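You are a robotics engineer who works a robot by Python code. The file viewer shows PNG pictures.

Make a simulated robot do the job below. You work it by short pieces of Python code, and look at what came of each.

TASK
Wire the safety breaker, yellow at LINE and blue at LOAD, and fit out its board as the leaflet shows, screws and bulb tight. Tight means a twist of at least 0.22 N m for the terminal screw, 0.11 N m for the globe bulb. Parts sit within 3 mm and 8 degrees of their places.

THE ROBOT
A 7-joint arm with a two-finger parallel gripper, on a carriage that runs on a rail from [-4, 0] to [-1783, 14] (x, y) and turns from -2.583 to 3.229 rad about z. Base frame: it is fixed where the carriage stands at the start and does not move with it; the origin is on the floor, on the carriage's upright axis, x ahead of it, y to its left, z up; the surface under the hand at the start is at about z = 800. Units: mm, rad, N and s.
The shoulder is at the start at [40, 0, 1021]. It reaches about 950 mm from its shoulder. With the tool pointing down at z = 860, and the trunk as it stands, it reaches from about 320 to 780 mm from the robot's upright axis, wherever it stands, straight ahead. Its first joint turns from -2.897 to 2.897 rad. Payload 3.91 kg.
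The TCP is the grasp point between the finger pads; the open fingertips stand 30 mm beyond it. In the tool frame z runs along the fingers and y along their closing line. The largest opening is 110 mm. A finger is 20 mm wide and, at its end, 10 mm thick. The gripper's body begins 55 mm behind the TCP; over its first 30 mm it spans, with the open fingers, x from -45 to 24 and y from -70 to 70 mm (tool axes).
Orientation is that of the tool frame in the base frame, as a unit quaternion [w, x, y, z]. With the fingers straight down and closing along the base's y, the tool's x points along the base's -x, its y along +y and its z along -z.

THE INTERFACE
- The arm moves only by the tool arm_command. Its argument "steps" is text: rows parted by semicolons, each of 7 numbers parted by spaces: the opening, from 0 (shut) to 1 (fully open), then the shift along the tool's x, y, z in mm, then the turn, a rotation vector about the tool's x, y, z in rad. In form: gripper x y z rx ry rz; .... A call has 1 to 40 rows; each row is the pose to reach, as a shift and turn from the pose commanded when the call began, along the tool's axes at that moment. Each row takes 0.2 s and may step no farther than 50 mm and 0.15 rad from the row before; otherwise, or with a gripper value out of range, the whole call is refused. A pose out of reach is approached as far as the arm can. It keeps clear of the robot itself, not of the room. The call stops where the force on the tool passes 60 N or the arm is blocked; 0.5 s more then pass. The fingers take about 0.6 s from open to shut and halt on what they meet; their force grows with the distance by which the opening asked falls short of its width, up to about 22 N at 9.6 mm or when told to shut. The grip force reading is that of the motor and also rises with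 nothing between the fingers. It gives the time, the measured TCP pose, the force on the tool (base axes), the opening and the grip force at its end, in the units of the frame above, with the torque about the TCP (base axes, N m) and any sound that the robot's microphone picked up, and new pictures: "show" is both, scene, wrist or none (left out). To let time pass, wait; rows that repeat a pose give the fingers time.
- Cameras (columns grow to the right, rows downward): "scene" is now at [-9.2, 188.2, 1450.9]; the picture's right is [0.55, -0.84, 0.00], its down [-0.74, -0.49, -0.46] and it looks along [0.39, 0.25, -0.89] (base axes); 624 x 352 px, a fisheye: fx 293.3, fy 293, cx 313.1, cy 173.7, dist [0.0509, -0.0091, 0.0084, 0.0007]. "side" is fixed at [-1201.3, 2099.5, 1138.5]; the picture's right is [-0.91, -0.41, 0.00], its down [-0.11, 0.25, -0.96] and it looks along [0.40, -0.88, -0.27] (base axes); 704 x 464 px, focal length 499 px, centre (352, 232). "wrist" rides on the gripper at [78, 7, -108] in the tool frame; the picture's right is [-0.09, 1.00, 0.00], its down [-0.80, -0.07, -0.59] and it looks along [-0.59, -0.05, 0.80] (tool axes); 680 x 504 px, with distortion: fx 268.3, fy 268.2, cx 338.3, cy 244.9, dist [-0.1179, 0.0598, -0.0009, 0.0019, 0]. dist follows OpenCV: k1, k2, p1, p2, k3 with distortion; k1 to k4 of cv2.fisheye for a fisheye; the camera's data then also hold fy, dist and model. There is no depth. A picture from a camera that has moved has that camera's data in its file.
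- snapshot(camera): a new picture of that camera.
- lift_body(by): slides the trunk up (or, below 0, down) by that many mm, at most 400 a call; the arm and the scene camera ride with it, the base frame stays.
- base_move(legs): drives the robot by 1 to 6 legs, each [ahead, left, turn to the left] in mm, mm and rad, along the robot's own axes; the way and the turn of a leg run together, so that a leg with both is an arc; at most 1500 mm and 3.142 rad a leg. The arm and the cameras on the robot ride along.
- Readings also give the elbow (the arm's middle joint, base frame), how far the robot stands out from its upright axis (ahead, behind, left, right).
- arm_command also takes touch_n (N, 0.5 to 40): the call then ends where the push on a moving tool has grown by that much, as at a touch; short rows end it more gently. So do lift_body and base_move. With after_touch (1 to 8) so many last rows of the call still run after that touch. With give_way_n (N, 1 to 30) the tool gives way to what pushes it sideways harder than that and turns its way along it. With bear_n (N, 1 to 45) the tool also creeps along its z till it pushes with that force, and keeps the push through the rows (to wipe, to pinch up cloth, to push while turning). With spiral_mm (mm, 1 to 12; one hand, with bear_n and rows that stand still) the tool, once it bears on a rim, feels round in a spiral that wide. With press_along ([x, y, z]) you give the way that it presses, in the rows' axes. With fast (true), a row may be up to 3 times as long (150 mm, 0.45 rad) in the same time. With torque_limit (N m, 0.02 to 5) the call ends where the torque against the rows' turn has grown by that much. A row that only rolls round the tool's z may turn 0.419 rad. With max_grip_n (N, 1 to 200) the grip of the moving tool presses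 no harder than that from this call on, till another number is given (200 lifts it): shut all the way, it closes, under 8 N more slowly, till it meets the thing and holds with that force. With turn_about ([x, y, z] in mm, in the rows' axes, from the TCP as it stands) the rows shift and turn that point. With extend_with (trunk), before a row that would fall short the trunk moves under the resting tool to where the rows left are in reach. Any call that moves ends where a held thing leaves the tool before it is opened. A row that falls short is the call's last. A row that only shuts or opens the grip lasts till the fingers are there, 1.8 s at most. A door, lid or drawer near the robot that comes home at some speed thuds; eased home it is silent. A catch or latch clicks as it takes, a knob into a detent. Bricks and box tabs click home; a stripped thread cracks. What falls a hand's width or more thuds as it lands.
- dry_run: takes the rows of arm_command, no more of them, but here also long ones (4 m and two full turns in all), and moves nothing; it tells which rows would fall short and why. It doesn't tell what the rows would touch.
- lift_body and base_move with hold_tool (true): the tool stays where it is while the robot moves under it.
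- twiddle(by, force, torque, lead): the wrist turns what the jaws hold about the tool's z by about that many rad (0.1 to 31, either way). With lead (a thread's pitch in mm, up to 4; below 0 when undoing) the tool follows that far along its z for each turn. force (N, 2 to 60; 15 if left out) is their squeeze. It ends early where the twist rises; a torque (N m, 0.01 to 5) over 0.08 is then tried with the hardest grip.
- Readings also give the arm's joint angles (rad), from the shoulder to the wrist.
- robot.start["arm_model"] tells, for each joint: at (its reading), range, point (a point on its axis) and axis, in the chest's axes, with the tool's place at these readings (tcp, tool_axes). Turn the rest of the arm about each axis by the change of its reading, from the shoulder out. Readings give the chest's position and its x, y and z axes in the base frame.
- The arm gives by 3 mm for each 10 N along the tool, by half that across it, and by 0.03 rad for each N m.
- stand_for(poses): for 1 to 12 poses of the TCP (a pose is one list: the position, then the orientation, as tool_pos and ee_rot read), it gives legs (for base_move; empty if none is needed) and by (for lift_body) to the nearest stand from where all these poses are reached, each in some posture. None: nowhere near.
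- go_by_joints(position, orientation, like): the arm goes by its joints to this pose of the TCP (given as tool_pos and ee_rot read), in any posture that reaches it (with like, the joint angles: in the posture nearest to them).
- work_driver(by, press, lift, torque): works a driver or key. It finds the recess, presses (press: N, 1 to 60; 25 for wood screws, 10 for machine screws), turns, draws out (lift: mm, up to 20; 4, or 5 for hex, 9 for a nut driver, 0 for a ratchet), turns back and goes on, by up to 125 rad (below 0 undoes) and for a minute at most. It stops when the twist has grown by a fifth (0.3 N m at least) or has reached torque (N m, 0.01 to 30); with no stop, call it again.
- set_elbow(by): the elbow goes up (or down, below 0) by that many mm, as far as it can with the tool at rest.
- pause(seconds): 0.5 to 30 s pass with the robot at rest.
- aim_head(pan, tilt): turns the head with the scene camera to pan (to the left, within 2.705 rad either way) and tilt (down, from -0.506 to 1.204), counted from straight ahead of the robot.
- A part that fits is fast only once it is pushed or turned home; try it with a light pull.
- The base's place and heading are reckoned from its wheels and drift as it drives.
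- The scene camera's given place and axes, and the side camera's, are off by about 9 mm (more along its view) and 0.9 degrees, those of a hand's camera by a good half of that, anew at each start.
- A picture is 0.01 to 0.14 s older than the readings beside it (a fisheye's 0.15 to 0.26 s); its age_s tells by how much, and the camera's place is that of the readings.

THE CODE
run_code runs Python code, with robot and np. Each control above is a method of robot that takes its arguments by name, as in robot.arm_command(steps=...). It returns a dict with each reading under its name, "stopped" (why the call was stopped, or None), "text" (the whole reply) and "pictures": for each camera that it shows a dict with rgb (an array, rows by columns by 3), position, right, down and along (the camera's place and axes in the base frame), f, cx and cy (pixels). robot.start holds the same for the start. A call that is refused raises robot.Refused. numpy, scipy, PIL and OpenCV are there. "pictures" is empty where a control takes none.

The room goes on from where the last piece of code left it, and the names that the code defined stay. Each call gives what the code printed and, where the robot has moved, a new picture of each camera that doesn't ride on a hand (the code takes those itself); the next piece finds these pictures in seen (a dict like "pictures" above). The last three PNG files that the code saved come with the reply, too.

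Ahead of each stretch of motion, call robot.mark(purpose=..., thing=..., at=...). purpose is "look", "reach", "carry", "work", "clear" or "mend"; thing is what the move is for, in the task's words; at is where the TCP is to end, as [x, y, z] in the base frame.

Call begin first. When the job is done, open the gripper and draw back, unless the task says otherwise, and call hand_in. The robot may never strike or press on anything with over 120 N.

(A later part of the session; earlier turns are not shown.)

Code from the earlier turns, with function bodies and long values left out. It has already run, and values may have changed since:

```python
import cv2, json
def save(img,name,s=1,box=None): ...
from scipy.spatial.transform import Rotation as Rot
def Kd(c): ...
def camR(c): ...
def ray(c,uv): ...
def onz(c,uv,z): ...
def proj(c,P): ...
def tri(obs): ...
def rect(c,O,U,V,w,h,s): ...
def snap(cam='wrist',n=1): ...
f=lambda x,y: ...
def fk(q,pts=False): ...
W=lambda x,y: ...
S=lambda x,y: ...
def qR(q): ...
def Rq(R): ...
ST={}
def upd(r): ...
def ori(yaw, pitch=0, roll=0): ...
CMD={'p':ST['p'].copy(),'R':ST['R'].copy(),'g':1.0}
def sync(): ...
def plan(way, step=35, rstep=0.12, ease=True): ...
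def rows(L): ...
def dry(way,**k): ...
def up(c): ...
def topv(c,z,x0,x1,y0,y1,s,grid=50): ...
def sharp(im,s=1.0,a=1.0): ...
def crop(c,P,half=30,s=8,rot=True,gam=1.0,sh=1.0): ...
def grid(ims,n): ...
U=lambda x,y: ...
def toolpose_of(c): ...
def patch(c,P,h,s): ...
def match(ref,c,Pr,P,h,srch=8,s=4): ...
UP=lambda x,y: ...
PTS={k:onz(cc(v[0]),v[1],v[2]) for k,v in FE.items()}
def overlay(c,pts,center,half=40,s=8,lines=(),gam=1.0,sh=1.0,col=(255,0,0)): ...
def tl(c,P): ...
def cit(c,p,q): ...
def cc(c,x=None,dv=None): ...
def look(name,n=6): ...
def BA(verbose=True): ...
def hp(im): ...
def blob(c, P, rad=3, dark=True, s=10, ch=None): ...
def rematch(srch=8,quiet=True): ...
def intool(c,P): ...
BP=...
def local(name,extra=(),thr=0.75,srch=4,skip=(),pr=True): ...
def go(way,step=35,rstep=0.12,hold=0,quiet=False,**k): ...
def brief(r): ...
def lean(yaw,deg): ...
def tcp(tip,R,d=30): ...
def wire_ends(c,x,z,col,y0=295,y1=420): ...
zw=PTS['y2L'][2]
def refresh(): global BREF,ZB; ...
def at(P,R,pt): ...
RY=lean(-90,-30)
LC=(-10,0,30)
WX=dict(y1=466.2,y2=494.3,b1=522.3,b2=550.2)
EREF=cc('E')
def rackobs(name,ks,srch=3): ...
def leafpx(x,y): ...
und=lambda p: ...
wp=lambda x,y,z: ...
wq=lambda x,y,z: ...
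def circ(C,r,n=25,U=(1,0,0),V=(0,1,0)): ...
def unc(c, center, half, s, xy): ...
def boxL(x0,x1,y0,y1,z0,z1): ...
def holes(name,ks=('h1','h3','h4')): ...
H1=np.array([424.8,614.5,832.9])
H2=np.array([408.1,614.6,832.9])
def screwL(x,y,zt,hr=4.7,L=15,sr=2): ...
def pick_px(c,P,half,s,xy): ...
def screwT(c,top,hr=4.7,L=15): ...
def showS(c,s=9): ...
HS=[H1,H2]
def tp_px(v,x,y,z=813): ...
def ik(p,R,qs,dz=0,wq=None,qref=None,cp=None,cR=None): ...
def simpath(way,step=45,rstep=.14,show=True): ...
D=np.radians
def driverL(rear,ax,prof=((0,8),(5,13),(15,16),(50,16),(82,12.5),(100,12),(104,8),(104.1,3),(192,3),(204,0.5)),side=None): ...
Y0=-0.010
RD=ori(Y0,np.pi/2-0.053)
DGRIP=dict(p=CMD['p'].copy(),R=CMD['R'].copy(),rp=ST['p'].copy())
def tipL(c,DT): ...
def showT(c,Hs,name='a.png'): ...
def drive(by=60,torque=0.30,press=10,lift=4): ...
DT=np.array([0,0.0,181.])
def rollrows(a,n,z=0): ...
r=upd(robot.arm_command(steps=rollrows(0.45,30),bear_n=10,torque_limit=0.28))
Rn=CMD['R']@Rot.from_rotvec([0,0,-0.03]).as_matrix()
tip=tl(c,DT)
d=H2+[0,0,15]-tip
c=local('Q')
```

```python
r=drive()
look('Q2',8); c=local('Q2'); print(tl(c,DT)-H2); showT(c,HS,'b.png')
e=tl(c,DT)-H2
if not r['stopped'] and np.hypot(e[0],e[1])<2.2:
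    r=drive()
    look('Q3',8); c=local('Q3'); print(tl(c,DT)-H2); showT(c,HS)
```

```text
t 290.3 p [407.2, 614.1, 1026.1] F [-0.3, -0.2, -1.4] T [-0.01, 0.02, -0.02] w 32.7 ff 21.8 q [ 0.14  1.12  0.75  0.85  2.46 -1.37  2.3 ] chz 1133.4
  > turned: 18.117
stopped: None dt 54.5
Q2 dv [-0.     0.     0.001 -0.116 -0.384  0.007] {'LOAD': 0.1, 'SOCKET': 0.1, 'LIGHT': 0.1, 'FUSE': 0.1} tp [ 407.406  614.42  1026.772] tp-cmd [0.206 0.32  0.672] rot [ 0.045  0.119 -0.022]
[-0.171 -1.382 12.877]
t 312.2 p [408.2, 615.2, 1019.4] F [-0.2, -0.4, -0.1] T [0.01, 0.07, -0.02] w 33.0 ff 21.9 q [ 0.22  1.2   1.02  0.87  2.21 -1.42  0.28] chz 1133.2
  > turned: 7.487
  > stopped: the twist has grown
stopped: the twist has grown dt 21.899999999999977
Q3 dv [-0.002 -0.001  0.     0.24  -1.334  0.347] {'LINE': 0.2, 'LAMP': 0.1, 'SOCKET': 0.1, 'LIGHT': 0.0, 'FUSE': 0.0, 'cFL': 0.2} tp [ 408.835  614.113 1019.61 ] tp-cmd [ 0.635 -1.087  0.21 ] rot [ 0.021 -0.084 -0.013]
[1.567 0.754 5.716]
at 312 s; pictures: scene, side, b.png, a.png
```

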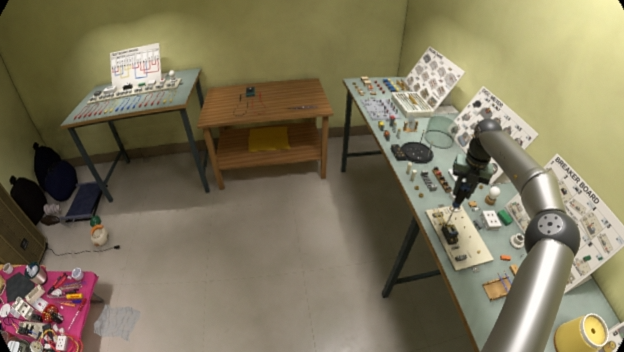

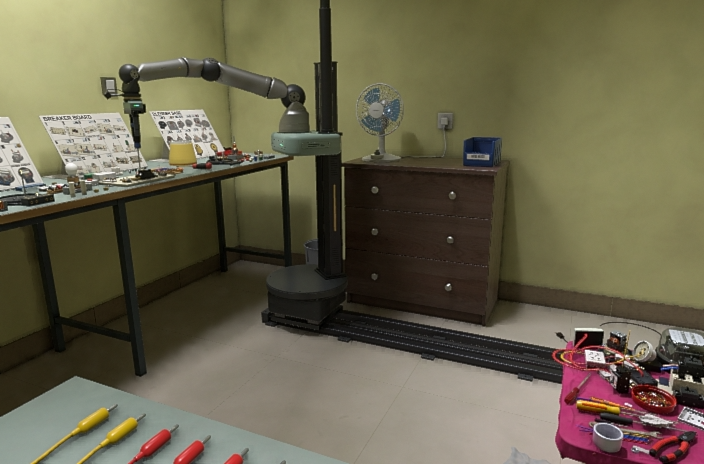

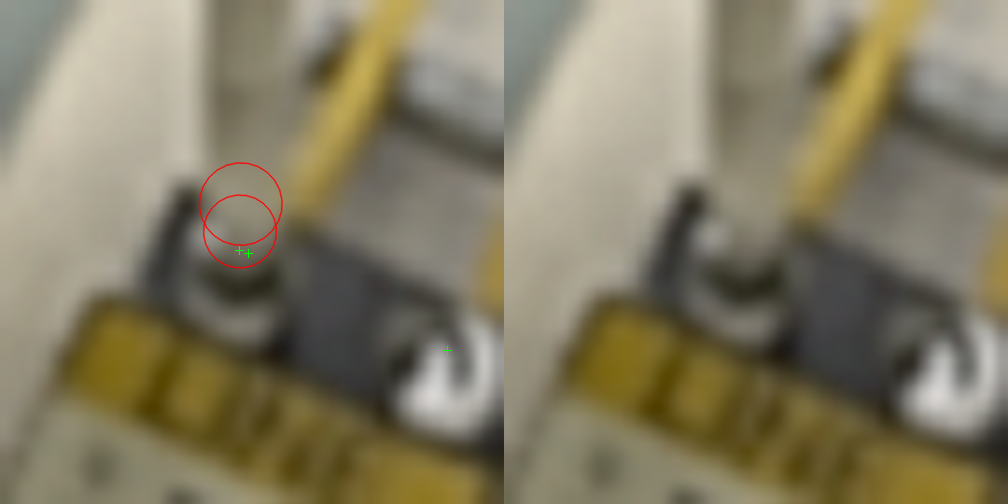

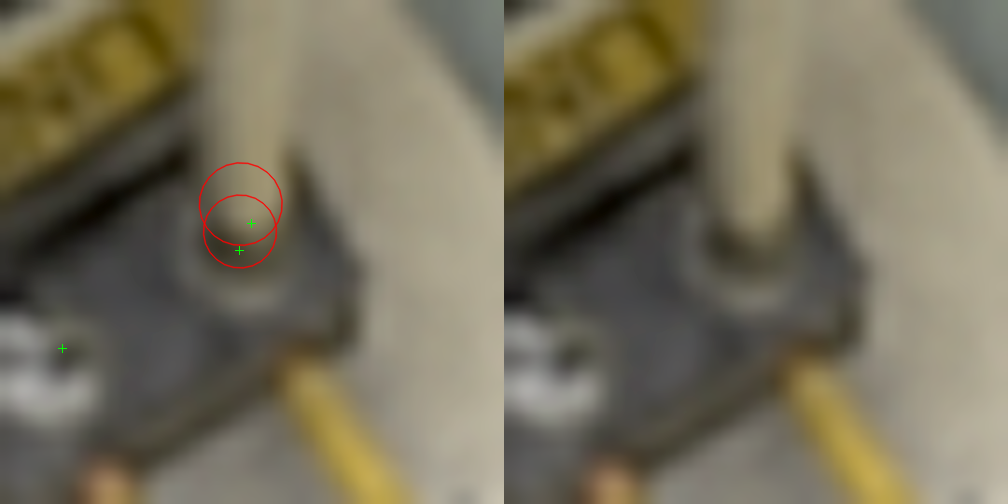

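```python
def yawof(R): v=-R[:,0]; return np.arctan2(v[1],v[0])
print(np.degrees(yawof(CMD['R'])))
def back_way(y0):
    p=CMD['p']; return [(p+[0,0,12],None,0),((p[0]+4,p[1],1066),ori(y0*0.75),0),((426,min(600,p[1]),1072),ori(y0*0.2,D(4)),0),((420,440,1025),ori(0,D(45)),0),((400,280,905),ori(0,D(84)),0),((392,150,872),RD,0),((393,136,835),RD,0)]
wy=back_way(yawof(CMD['R']))
L=plan(wy,35,.14); print(len(L)); dry(wy+[(DGRIP['p'],RD,0)],step=40,rstep=.145)
print([ (p+R@DT).round().tolist() for p,R,g in L[::2]])
```

```text
-118.81920959110617
32
31 every row is in reach
[[409.0, 616.0, 850.0], [410.0, 616.0, 868.0], [412.0, 615.0, 885.0], [417.0, 610.0, 886.0], [423.0, 605.0, 888.0], [429.0, 600.0, 889.0], [435.0, 596.0, 891.0], [458.0, 565.0, 886.0], [498.0, 511.0, 884.0], [533.0, 462.0, 891.0], [558.0, 413.0, 892.0], [573.0, 360.0, 887.0], [580.0, 307.0, 886.0], [578.0, 247.0, 880.0], [575.0, 181.0, 868.0], [573.0, 141.0, 844.0]]
at 312 s; pictures: scene, side
```

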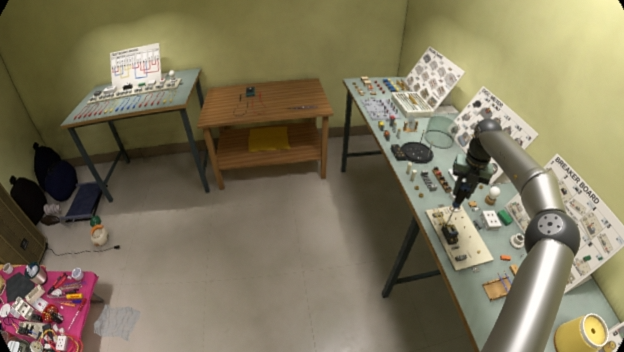

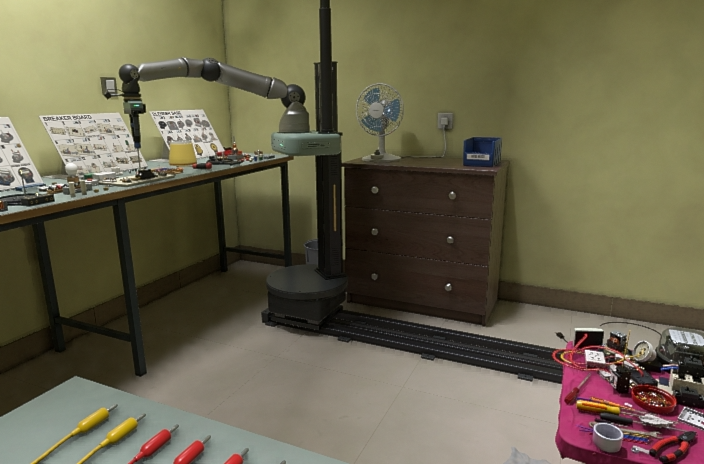

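```python
robot.mark(purpose='carry',thing='screwdriver',at=DGRIP['p'].tolist())
go(wy[:1],step=6,quiet=True)
look('Q4',6)
r=go(wy[1:],step=35,rstep=.12); print(r['elbow'],r['ee_rot'],Rq(RD))
```

```text
t 320.4 p [391.8, 136.3, 832.5] F [0.2, 0.3, -0.4] T [0.0, 0.06, 0.02] w 33.4 ff 22.4 q [-0.05  1.48 -0.19  2.34  0.9  -1.81  0.64] chz 1146.5
  err [-1.2  0.3 -2.5] [-0.003 -0.002 -0.004]
[264.8, 325.2, 1143.7] [0.689, 0.004, 0.725, -0.006] [np.float64(0.6881137747224896), np.float64(0.0036279581307661715), np.float64(0.7255855795462719), np.float64(-0.0034405975453064455)]
at 320 s; pictures: scene, side
```

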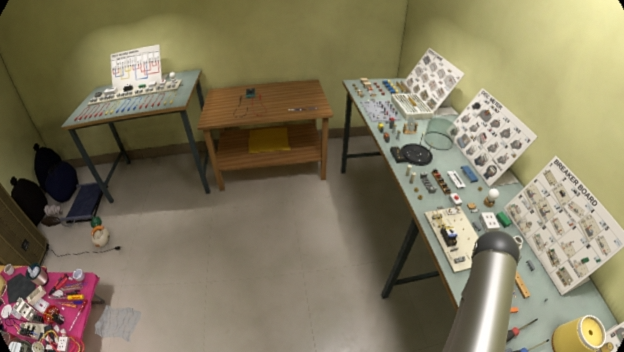

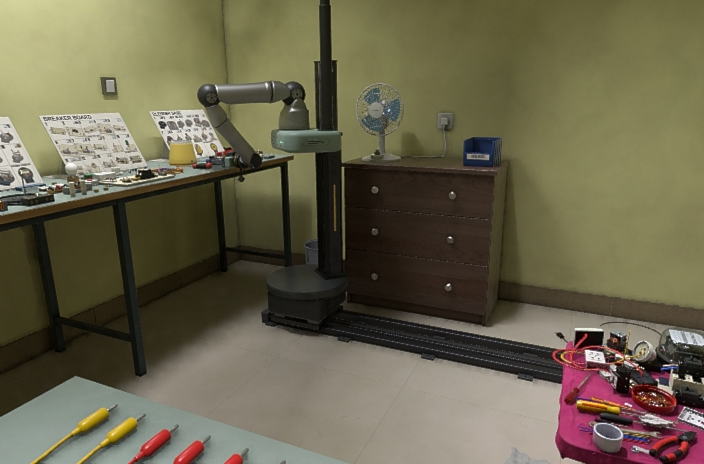

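```python
r=go([((396.6,135.2,824),RD,0),((396.8,135.2,814),RD,0)],step=2.5,touch_n=2.5)
DLAY=dict(p=CMD['p'].copy(),rp=ST['p'].copy())
robot.mark(purpose='clear',thing='screwdriver',at=[440,136,865])
go([(None,None,0.33),(None,None,0.42)],quiet=True)
p=CMD['p']; pg=at((522.3,358.5+1,810.8),RY,LC)
wy=[(p+[-6,0,14],RD,0.42),((413,136,846),ori(Y0,D(76)),0.44),((440,138,868),ori(Y0,D(58)),0.44),((465,160,925),ori(-0.1,D(16)),0.4),((500,260,925),lean(-45,-8),0.25),(pg+[0,-4,45],RY,0.135),(pg+[0,0,18],RY,0.135)]
dry(wy,step=35,rstep=.12)
```

```text
t 323.8 p [396.8, 136.1, 815.2] F [0.4, -0.4, -0.6] T [-0.02, 0.05, -0.02] w 33.4 ff 21.7 q [-0.15  1.53 -0.25  2.31  0.95 -1.71  0.7 ] chz 1138.4
  > stopped in row 10: the force on the tool changed by as much as was asked; the commanded pose now lies on the row's line, as far along as the tool got
  err [0.024 0.9   0.   ] [-0.002  0.001 -0.006]
29 every row is in reach
at 325 s; pictures: scene, side
```

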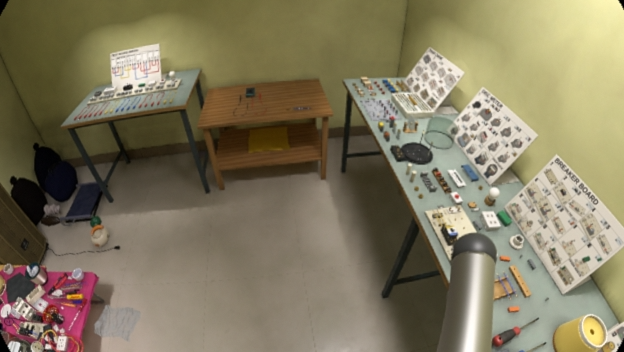

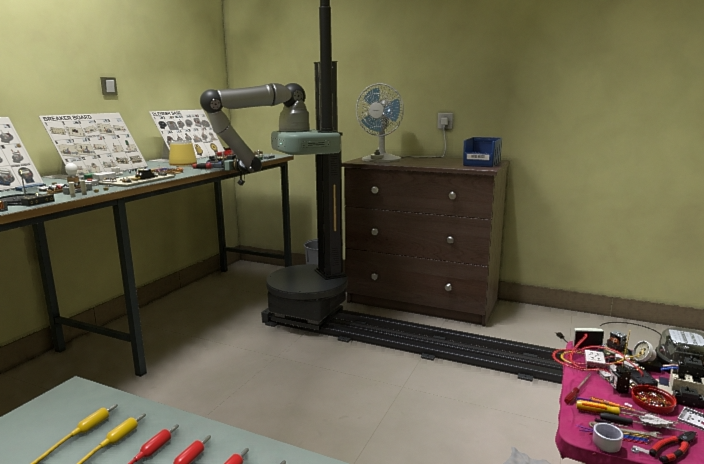

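```python
go(wy[:3],step=20,rstep=.1,quiet=True)
robot.mark(purpose='reach',thing='blue wire',at=pg.tolist())
go(wy[3:],step=35,rstep=.12)
def rackobs(name,ks,srch=4):
    ex=[]; c=cc(name)
    for k in ks:
        P=np.array([WX[k[:2]],{'L':392.,'R':318.3,'T':403.}[k[2]],zw]); o,m=match(EREF,c,P,P,5,srch)
        if m>0.7: ex.append((k,P,o))
    return ex
look('R'); c=local('R',rackobs('R',['b1L','b2L','b2R','b1T','b2T'])+holes('R',('h1','h2','h3'))); print('corner',tl(c,LC))
sc=snap('scene',4)
save(np.hstack([sharp(up(c))[200:480,150:530],cv2.resize(sc['rgb'][282:352,470:565],(380,280),interpolation=cv2.INTER_CUBIC)]),'a.png',2)
```

```text
t 332.3 p [521.6, 352.3, 861.6] F [-0.6, 0.5, 0.0] T [0.03, 0.01, -0.02] w 15.6 ff 0.0 q [0.51 0.94 0.11 1.68 0.95 0.48 1.13] chz 1138.5
  err [-0.678 -0.86   1.819] [ 0.002 -0.006 -0.002]
R dv [-0.003 -0.001 -0.001  0.106 -0.398  0.559] {'LAMP': 1.3, 'cFR': 0.3, 'b1L': 0.4, 'b2L': 0.2, 'b1T': 0.3, 'b2T': 0.5, 'h1': 0.5, 'h2': 0.1, 'h3': 0.1} tp [522.129 352.386 861.244] tp-cmd [-0.149 -0.775  1.463] rot [-0.246 -0.377 -0.183]
corner [522.375 358.592 830.237]
at 332 s; pictures: scene, side, a.png
```

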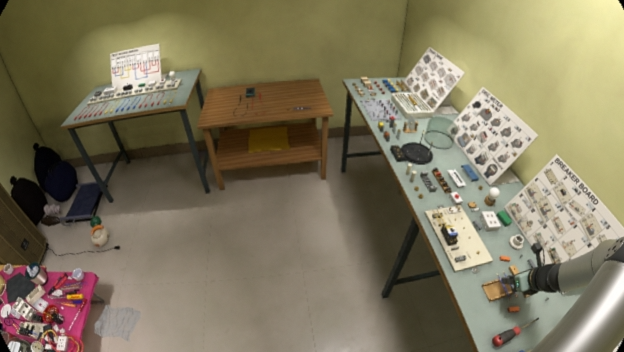

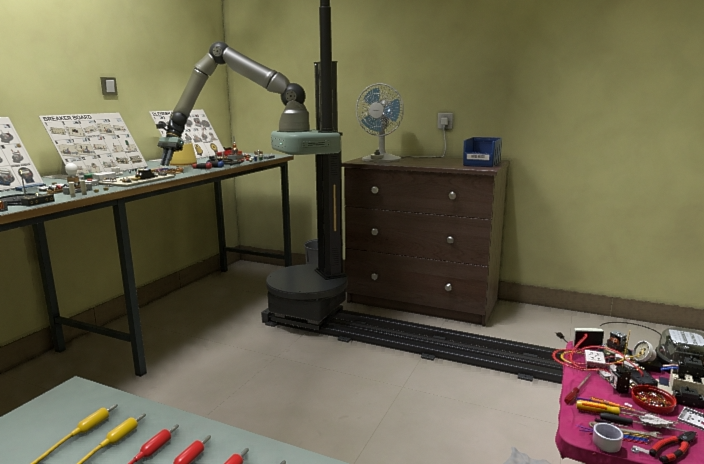

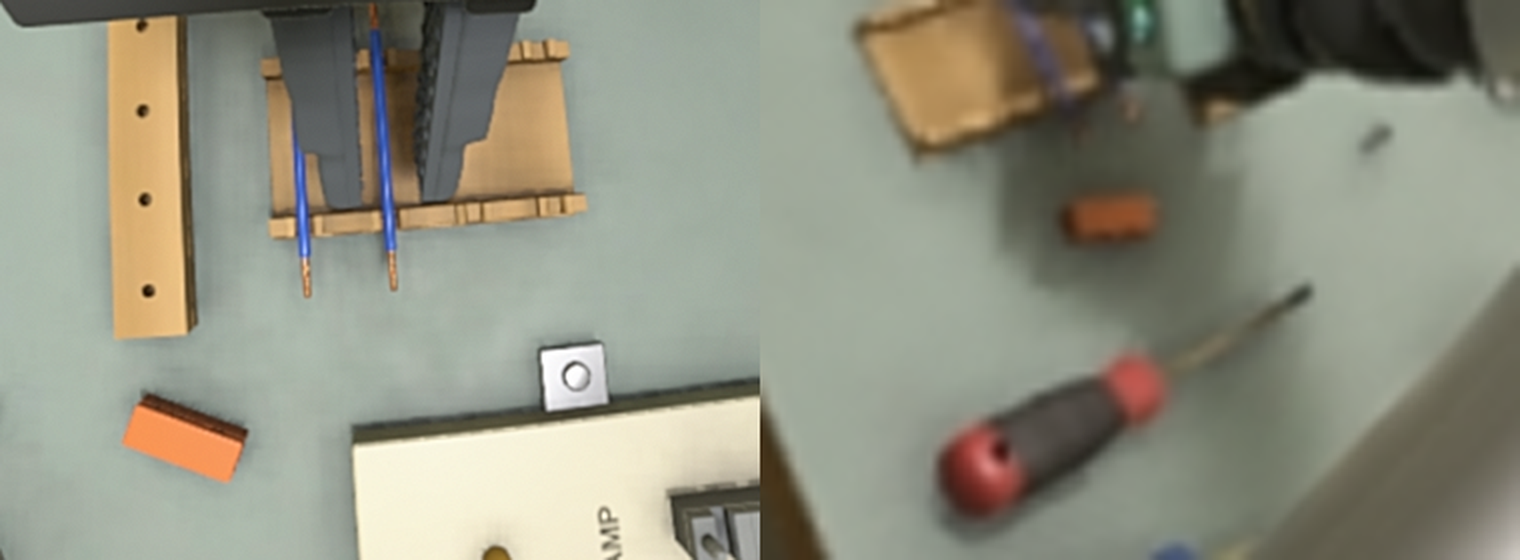

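```python
CMD['R']=Rot.from_rotvec(np.radians([0,-0.3,-0.15])).as_matrix()@CMD['R']; CMD['p']=CMD['p']+[-0.2,-0.7,1.3]
pg=at((522.3,358.5,811.0),RY,LC)
go([(pg,RY,0.135)],step=10,quiet=True)
look('R2'); c=local('R2',rackobs('R2',['b1L','b2L','b2R','b1T','b2T'])+holes('R2',('h1','h2','h3')),skip=BP.keys()); print('corner',tl(c,LC))
WTIP=intool(c,(522.3,405,zw)); WTAIL=intool(c,(522.3,305.3,zw)); print(WTIP,WTAIL)
go([(CMD['p']+RY@np.array([0,WTIP[1],0]),None,0),(None,None,0)]); WTIP[1]=0; WTAIL[1]=0
wp=lambda x,y,z:at((x,y,z),RY,WTIP)
robot.mark(purpose='carry',thing='blue wire',at=wp(424.6,549,821).tolist())
go([(wp(522.3,405,830),RY,0),(wp(505,435,848),RY,0),(wp(432,540,848),RY,0),(wp(424.6,548,839),RY,0),(wp(424.6,548.5,830),RY,0)],step=30)
look('S'); c=local('S'); print('tip',tl(c,WTIP),'tail',tl(c,WTAIL))
save(np.hstack([overlay(c,[tl(c,WTIP),(424.7,557.6,832.9),(407.7,557.7,832.9)],tl(c,[20,0,43]),70,6,[[tl(c,WTIP),tl(c,WTAIL)]],gam=.8)]),'a.png')
```

```text
R2 dv [-0.    -0.     0.001 -1.147 -0.618 -0.509] {'b1L': 0.2, 'b2L': 0.7, 'b1T': 0.3, 'b2T': 0.7, 'h1': 0.4, 'h2': 0.0, 'h3': 0.2} tp [522.755 352.917 841.735] tp-cmd [ 0.478  0.757 -0.246] rot [-0.051  0.218 -0.097]
corner [522.671 359.229 810.748]
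[32.059 -0.627 48.679] [-54.327  -0.109  -1.094]
t 333.9 p [522.8, 353.2, 842.8] F [-0.4, 0.0, 0.3] T [0.01, -0.03, 0.02] w 2.4 ff 21.5 q [0.52 0.99 0.12 1.66 0.96 0.48 1.1 ] chz 1138.4
  err [1.149 1.038 0.819] [ 0.001  0.004 -0.004]
t 336.4 p [425.0, 498.4, 855.7] F [0.5, 0.6, 0.4] T [-0.03, -0.02, 0.01] w 2.4 ff 21.8 q [0.23 0.96 0.16 1.68 1.03 0.3  1.31] chz 1138.5
  err [ 0.582  2.003 -0.427] [ 0.001  0.004 -0.004]
S dv [-0.    -0.    -0.001  1.012 -0.915 -0.753] {'LOAD': 0.1, 'LAMP': 0.1, 'SOCKET': 0.1} tp [425.072 496.298 855.901] tp-cmd [ 0.654 -0.099 -0.227] rot [-0.105  0.206 -0.035]
tip [425.191 548.353 829.677] tail [424.783 448.655 829.772]
at 336 s; pictures: scene, side, a.png
```

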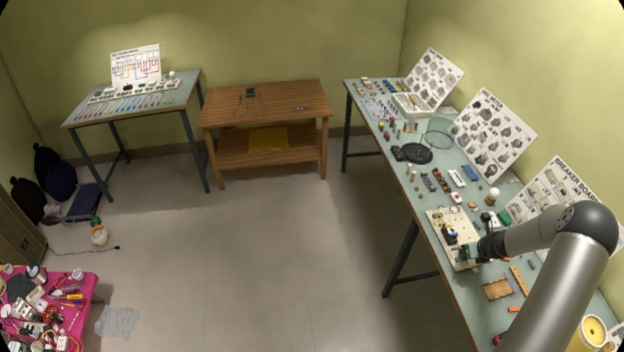

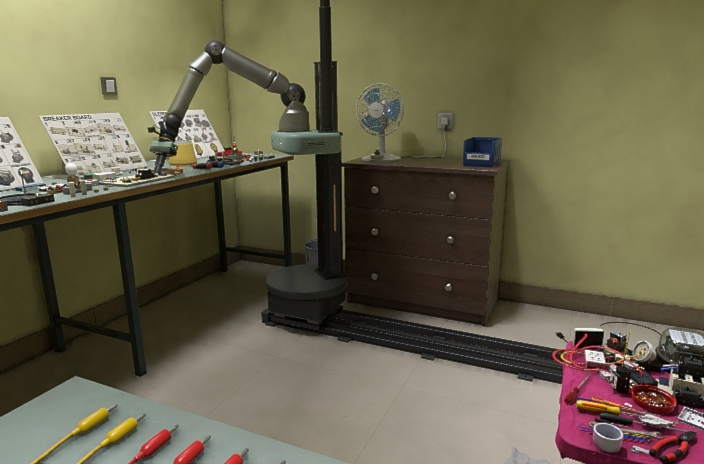

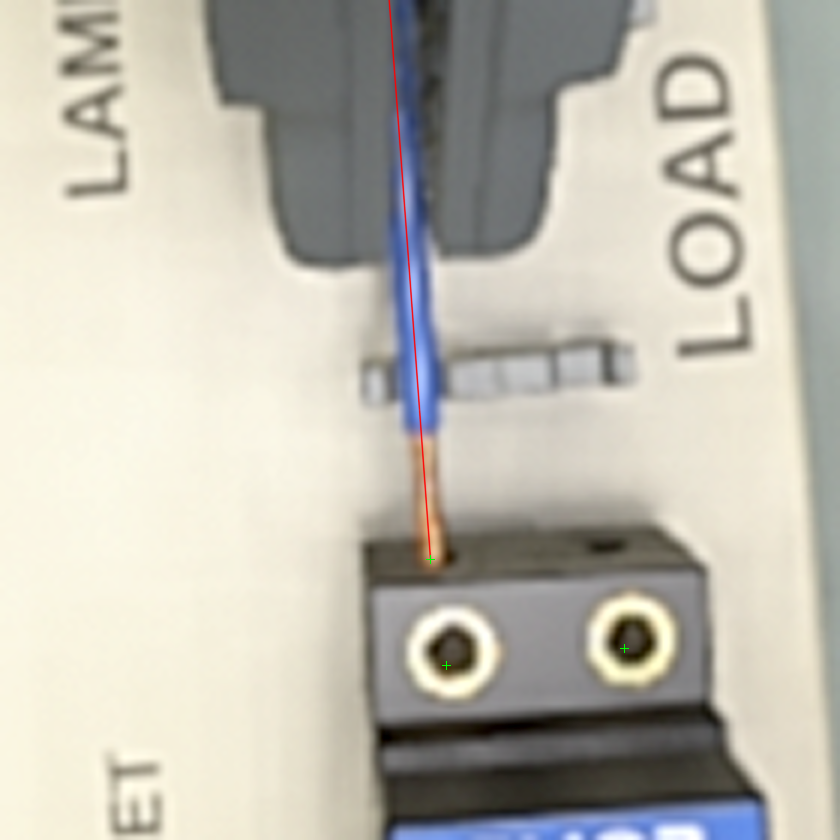

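```python
robot.mark(purpose='work',thing='blue wire',at=wp(424.6,564,821).tolist())
off=CMD['p']-c['tp']
wq=lambda x,y,z:wp(x,y,z)+off
r=go([(wq(424.6,548.4,826),None,0),(wq(424.6,548.6,821.4),None,0),(wq(424.6,551,820.9),None,0),(wq(424.6,567,820.9),None,0)],step=2.5,touch_n=6)
look('S2'); c=local('S2'); print('tip',tl(c,WTIP),'tail',tl(c,WTAIL))
save(np.hstack([overlay(c,[],tl(c,[20,0,43]),60,6,[],gam=.8)]),'a.png')
```

```text
t 339.6 p [424.9, 513.0, 847.9] F [0.9, -0.6, 0.3] T [0.0, -0.03, -0.03] w 2.4 ff 21.9 q [0.2  0.99 0.14 1.63 1.02 0.31 1.34] chz 1138.4
  > stopped in row 12: the force on the tool changed by as much as was asked; the commanded pose now lies on the row's line, as far along as the tool got
  err [1.136 0.    0.646] [ 0.001  0.004 -0.004]
S2 dv [-0.     0.     0.    -0.539 -1.783 -0.249] {'LOAD': 0.0, 'LAMP': 0.0, 'SOCKET': 0.1} tp [424.94  511.075 847.578] tp-cmd [ 1.176 -1.925  0.324] rot [ 0.001  0.21  -0.08 ]
tip [425.099 563.178 821.452] tail [424.611 463.481 821.362]
at 340 s; pictures: scene, side, a.png
```

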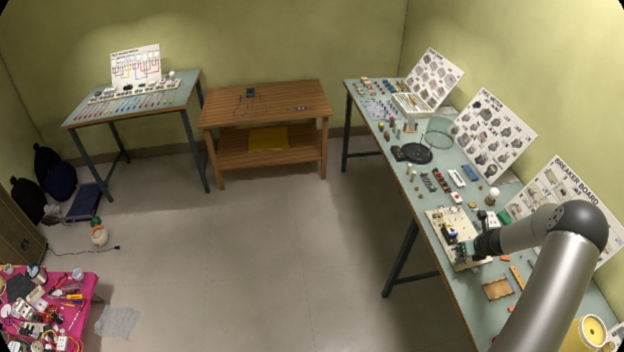

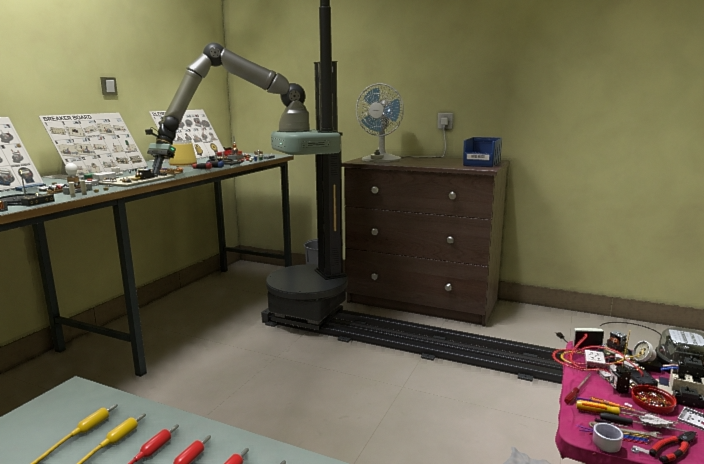

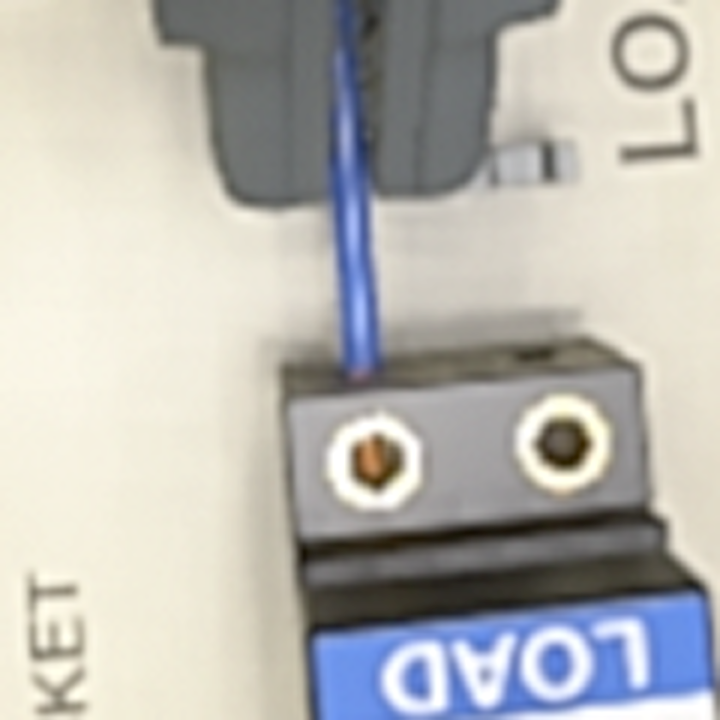

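```python
robot.mark(purpose='clear',thing='blue wire',at=[425,510,875])
go([(CMD['p']+[0,0,0.3],None,0.09),(None,None,0.09)],quiet=True)
pg=at((550.0,358.3,811.0),RY,LC)
go([(CMD['p']+[0,-1,14],None,0.09)],step=14,quiet=True)
robot.mark(purpose='reach',thing='blue wire',at=pg.tolist())
go([(CMD['p']+[8,-10,22],None,0.135),(pg+[-12,12,36],RY,0.135),(pg+[0,0,18],RY,0.135)],step=30,quiet=True)
go([(pg,RY,0.135)],step=10,quiet=True)
look('T'); c=local('T',rackobs('T',['b2L','b2R','b2T'])+holes('T',('h1','h2','h3')),skip=BP.keys()); print('corner',tl(c,LC))
WTIP=intool(c,(550.2,405,zw)); WTAIL=intool(c,(550.2,305.3,zw)); print(WTIP,WTAIL)
assert abs(WTIP[1])<2.5 and 808.5<tl(c,LC)[2]<812.5
go([(CMD['p']+RY@np.array([0,WTIP[1],0]),None,0),(None,None,0)]); WTIP[1]=0; WTAIL[1]=0
robot.mark(purpose='carry',thing='blue wire',at=wp(407.6,549,821).tolist())
go([(wp(550.2,405,830),RY,0),(wp(530,435,850),RY,0),(wp(415,540,852),RY,0),(wp(407.3,548,841),RY,0),(wp(407.3,548.5,830),RY,0)],step=30)
look('U'); c=local('U'); print('tip',tl(c,WTIP),'tail',tl(c,WTAIL))
save(np.hstack([overlay(c,[tl(c,WTIP),(424.7,557.6,832.9),(407.7,557.7,832.9)],tl(c,[20,0,43]),60,6,[[tl(c,WTIP),tl(c,WTAIL)]],gam=.8)]),'a.png')
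```

```text
T dv [-0.    -0.     0.001 -0.437 -1.857  0.777] {'b2R': 0.2, 'b2T': 0.5, 'h1': 0.8, 'h2': 0.1, 'h3': 0.6} tp [550.83  350.597 842.405] tp-cmd [ 0.852 -1.363  0.424] rot [-0.028  0.11   0.009]
corner [550.791 356.922 811.421]
[33.715 -0.759 50.431] [-52.651  -0.428   0.623]
t 344.7 p [549.4, 353.0, 843.1] F [0.0, 0.0, -0.1] T [0.0, 0.0, -0.01] w 2.8 ff 21.9 q [0.5  1.02 0.05 1.56 0.93 0.55 1.15] chz 1138.4
  err [0.181 1.037 1.119] [ 0.001  0.004 -0.004]
t 347.3 p [406.9, 496.4, 857.7] F [-0.1, 0.3, -0.5] T [-0.02, -0.02, 0.03] w 2.8 ff 21.4 q [0.24 0.94 0.2  1.74 1.08 0.26 1.25] chz 1138.5
  err [-0.21   2.314  0.883] [ 0.001  0.004 -0.004]
U dv [-0.001  0.     0.    -0.528 -1.706 -0.573] {'LAMP': 0.0, 'SOCKET': 0.1} tp [407.263 494.569 857.352] tp-cmd [0.153 0.483 0.535] rot [-0.004  0.216 -0.029]
tip [407.379 548.981 830.531] tail [406.98  449.282 830.491]
at 347 s; pictures: scene, side, a.png
```

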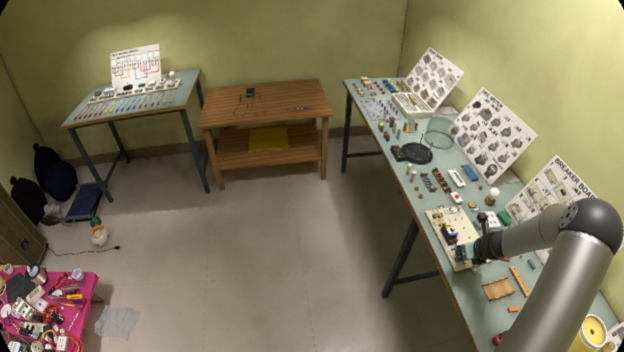

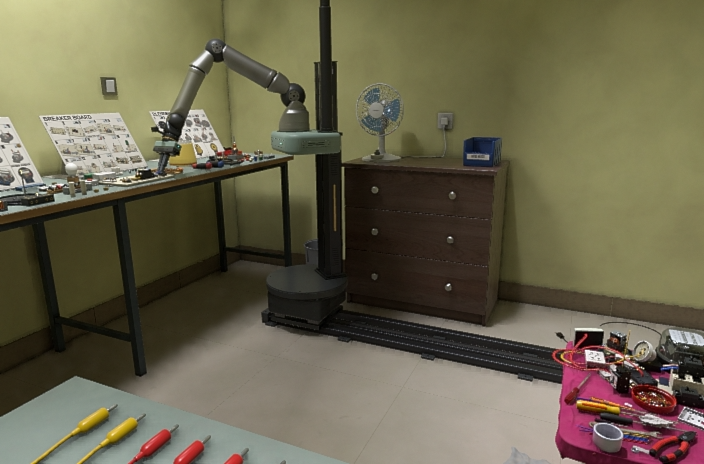

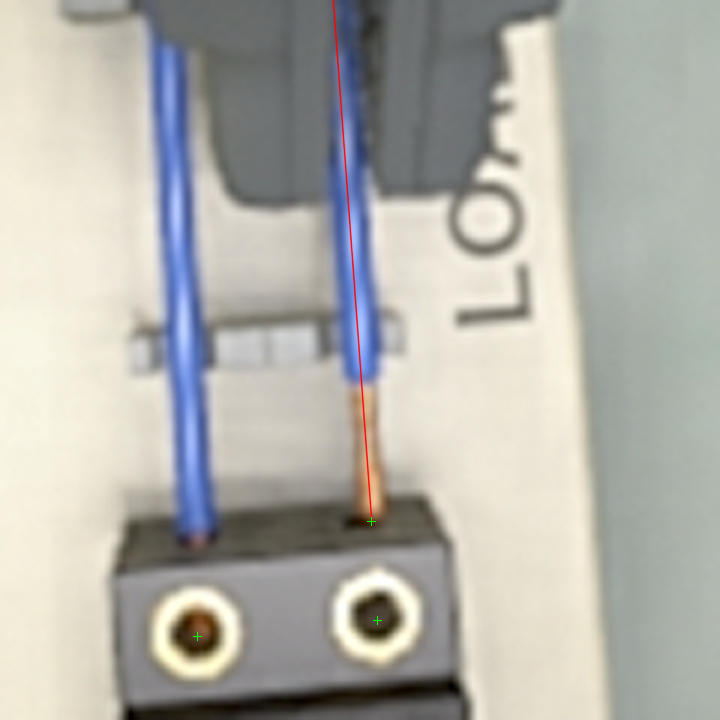

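```python
robot.mark(purpose='work',thing='blue wire',at=wp(407.6,564,821).tolist())
off=CMD['p']-c['tp']
r=go([(wq(407.6,549.3,826),None,0),(wq(407.6,549.8,821.9),None,0),(wq(407.6,552,820.9),None,0),(wq(407.6,567,820.9),None,0)],step=2.5,touch_n=6)
look('U2'); c=local('U2'); print('tip',tl(c,WTIP),'tail',tl(c,WTAIL))
save(np.hstack([overlay(c,[],tl(c,[15,0,40]),50,6,[],gam=.8)]),'a.png')
```

```text
t 349.8 p [407.6, 512.5, 847.5] F [-0.8, -1.7, 0.3] T [0.02, 0.0, 0.03] w 2.8 ff 21.9 q [0.2  0.97 0.17 1.68 1.07 0.28 1.29] chz 1138.5
  err [0.343 0.396 0.318] [ 0.001  0.004 -0.004]
U2 dv [ 0.    -0.    -0.     0.12  -1.094  0.911] {'LAMP': 0.2, 'SOCKET': 0.1} tp [408.344 510.018 847.472] tp-cmd [ 1.087 -2.086  0.29 ] rot [-0.079  0.258 -0.021]
tip [408.434 564.394 820.58 ] tail [408.048 464.695 820.67 ]
at 350 s; pictures: scene, side, a.png
```

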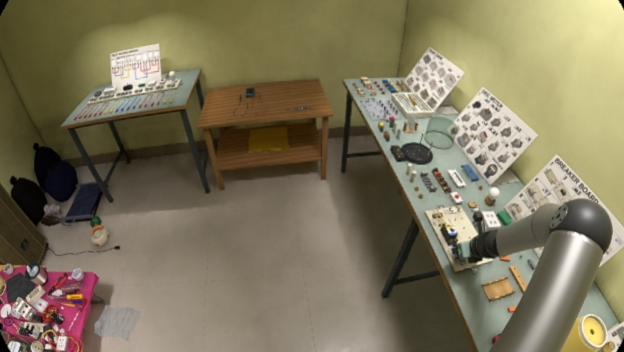

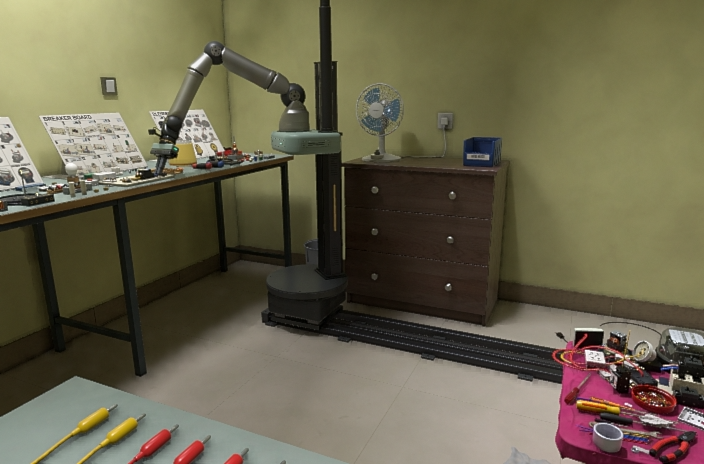

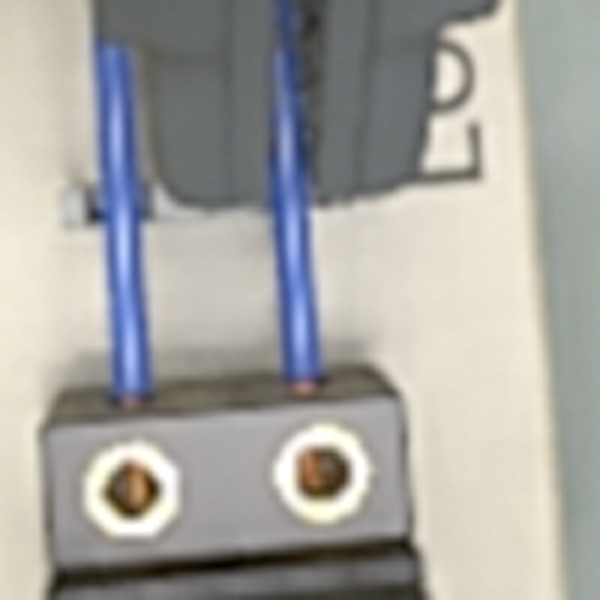

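```python
robot.mark(purpose='clear',thing='blue wire',at=[408,510,880])
go([(CMD['p']+[0.3,0,0.3],None,0.066),(None,None,0.066)],quiet=True)
go([(CMD['p']+[0,-1,14],None,0.066),(CMD['p']+[6,-6,45],None,0.17)],step=15,quiet=True)
look('U3'); c=local('U3'); a=crop(c,(416,520,821),75,4,gam=.8)
S4=np.array([668,438.5,813.5]); R4=lean(40,15)
# head top in the tool: 6 mm toward the far edge, head band 2.5 mm inside the pads' end
SP4=np.array([-5.0,0,24.0])
robot.mark(purpose='reach',thing='terminal screw',at=at(S4,R4,SP4).tolist())
wy=[((500,480,925),lean(-40,-8),0.17),(at(S4+[-25,-10,55],R4,SP4),lean(30,12),0.17),(at(S4+[0,0,16],R4,SP4),R4,0.17)]
dry(wy); go(wy,step=35)
c=look('V')
ims=[overlay(cc(v),[S4],S4-[0,0,5],20,10,screwL(*S4),gam=.8) for v in ['V','w2','L']]
save(np.hstack([a,np.vstack([np.hstack(ims[:2]),np.pad(ims[2],((0,0),(0,400),(0,0)))])[:600] if 0 else np.pad(np.hstack(ims),((0,200),(0,0),(0,0)))]),'a.png')
```

```text
U3 dv [-0.001  0.001  0.    -0.554 -0.737 -1.044] {'LINE': 0.1, 'SOCKET': 0.0, 'LIGHT': 0.2} tp [414.702 504.618 892.375] tp-cmd [ 1.145 -1.486 -0.107] rot [-0.014  0.23  -0.125]
21 every row is in reach
t 356.4 p [657.5, 429.1, 853.9] F [0.5, -0.4, -0.1] T [0.03, -0.04, 0.03] w 18.5 ff 0.0 q [ 0.31  1.26  0.04  0.89  0.01  0.73 -0.16] chz 1138.5
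  err [-2.017 -2.332  2.512] [ 0.001 -0.003  0.006]
at 356 s; pictures: scene, side, a.png
```

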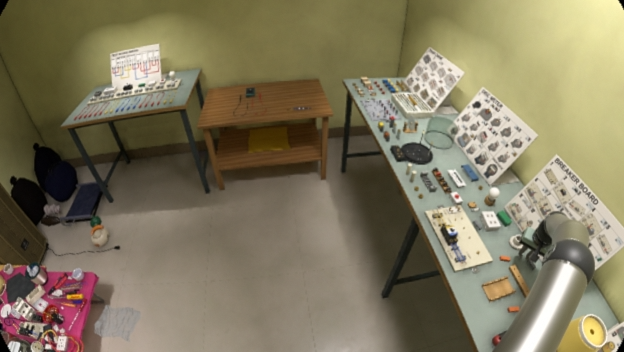

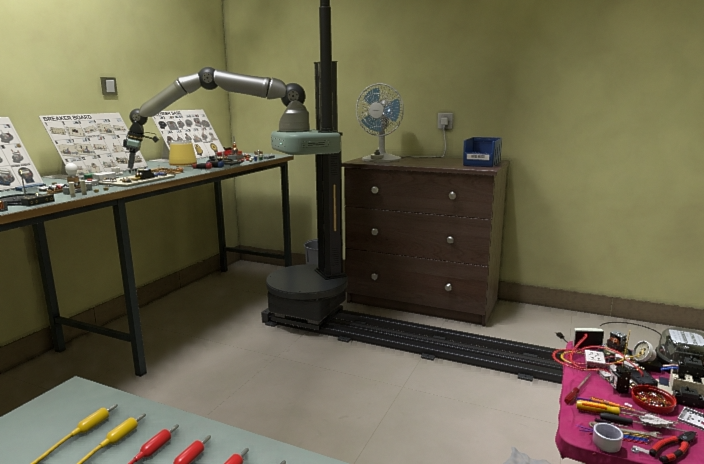

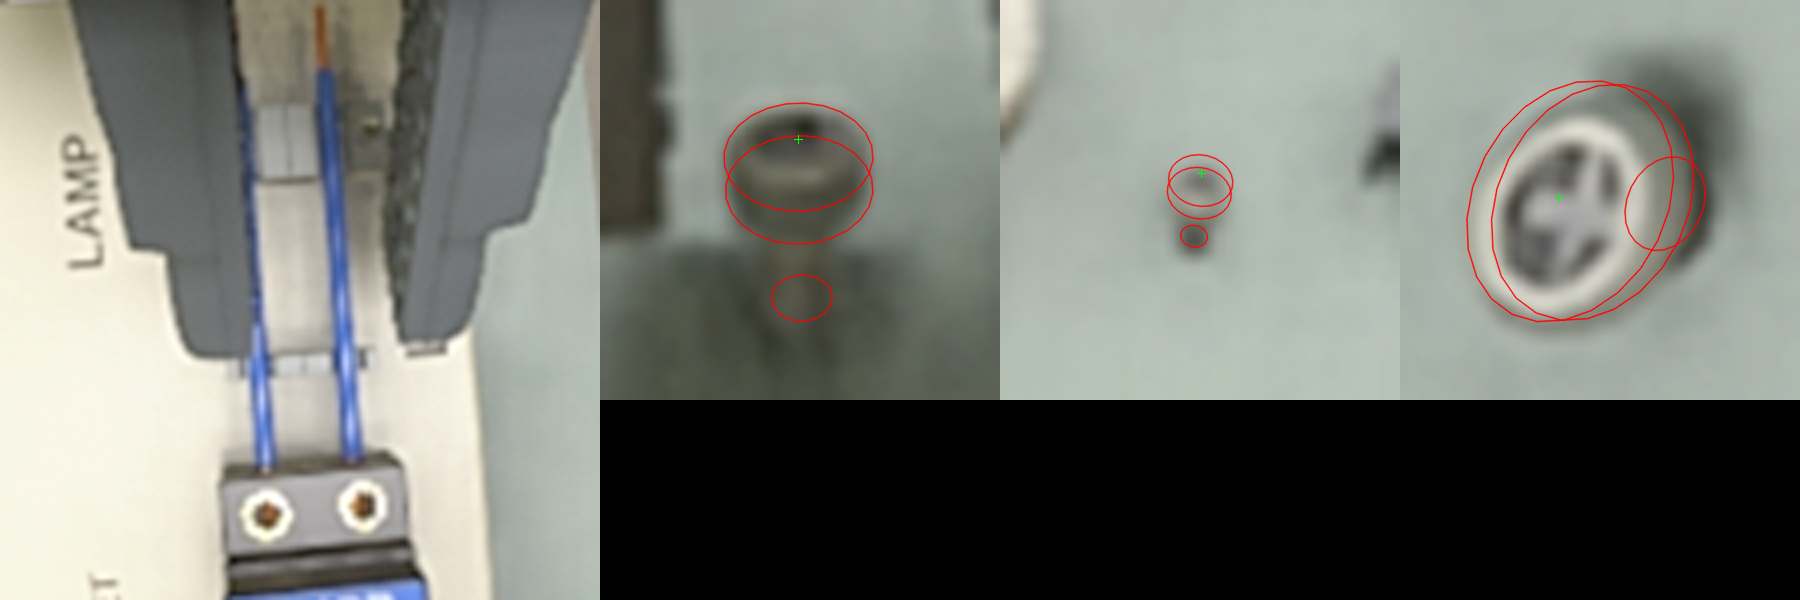

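```python
S4=np.array([668.1,439.0,813.5]); print([proj(c,PTS[k]) for k in ('h1','h2')], c['tp']-CMD['p'])
c=local('V',holes('V',('h1',))+[('s',S4,proj(c,[668,438.5,813.5]))],skip=BP.keys())
off=CMD['p']-c['tp']; pg=at(S4,R4,SP4)+off
go([(pg+[0,0,6],R4,0.14),(pg,R4,0.13)],step=7,quiet=True)
look('V2',8); c=local('V2',holes('V2',('h1',)),skip=BP.keys()); print(intool(c,S4))
save(overlay(c,[S4],tl(c,[0,0,30]),36,8,screwL(*S4),gam=.6),'a.png')
```

```text
[array([350.972,  79.915]), array([288.316,  31.345])] [-0.797 -2.765  2.554]
V dv [ 0.    -0.    -0.001 -0.927 -0.105  1.011] {'h1': 0.2, 's': 0.3} tp [657.792 428.562 854.953] tp-cmd [-1.725 -2.87   3.565] rot [ 0.039 -0.2    0.135]
V2 dv [-0.    -0.     0.     0.677 -1.683 -0.024] {'h1': 0.1} tp [661.811 433.969 832.884] tp-cmd [ 0.469 -0.834  1.062] rot [ 0.051 -0.088 -0.238]
[-2.725 -0.121 20.813]
at 358 s; pictures: scene, side, a.png
```

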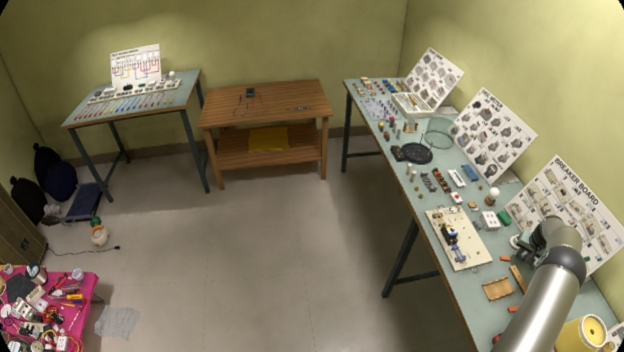

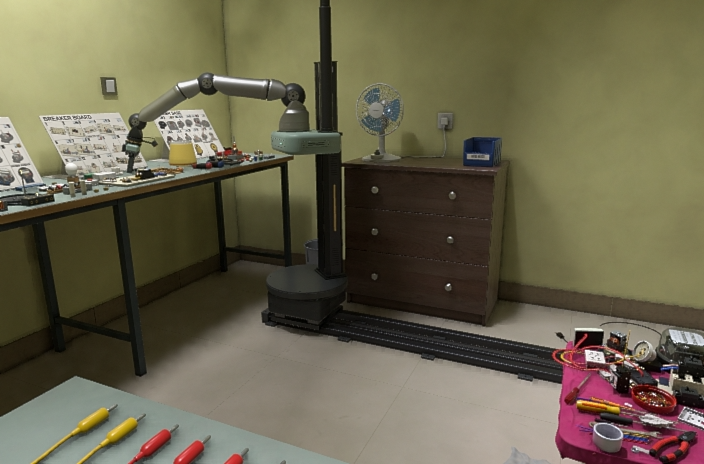

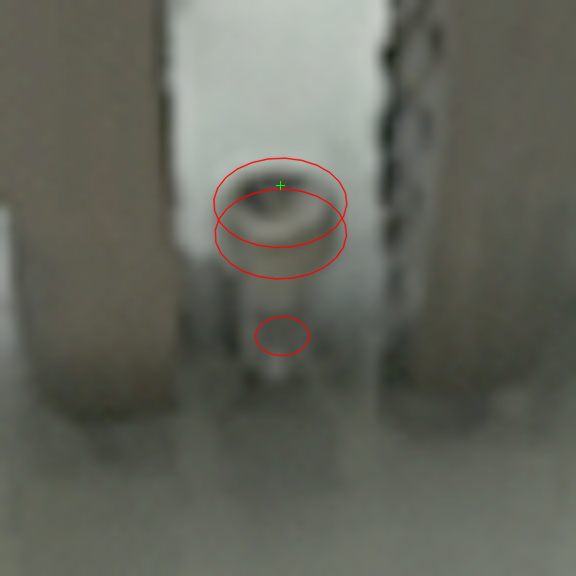

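```python
go([(CMD['p']+R4@np.array([3.1,0,-3.0]),None,0.13)],quiet=True)
look('V3',8); c=local('V3',holes('V3',('h1',)),skip=BP.keys()); print(intool(c,S4))
save(overlay(c,[S4],tl(c,[0,0,30]),36,8,screwL(*S4),gam=.6),'a.png')
```

```text
V3 dv [-0.    -0.     0.    -0.075 -1.932 -0.196] {'h1': 0.0} tp [658.519 431.988 836.422] tp-cmd [ 0.074 -0.401  2.503] rot [-0.046 -0.164 -0.102]
[-5.471 -0.668 25.219]
at 359 s; pictures: scene, side, a.png
```

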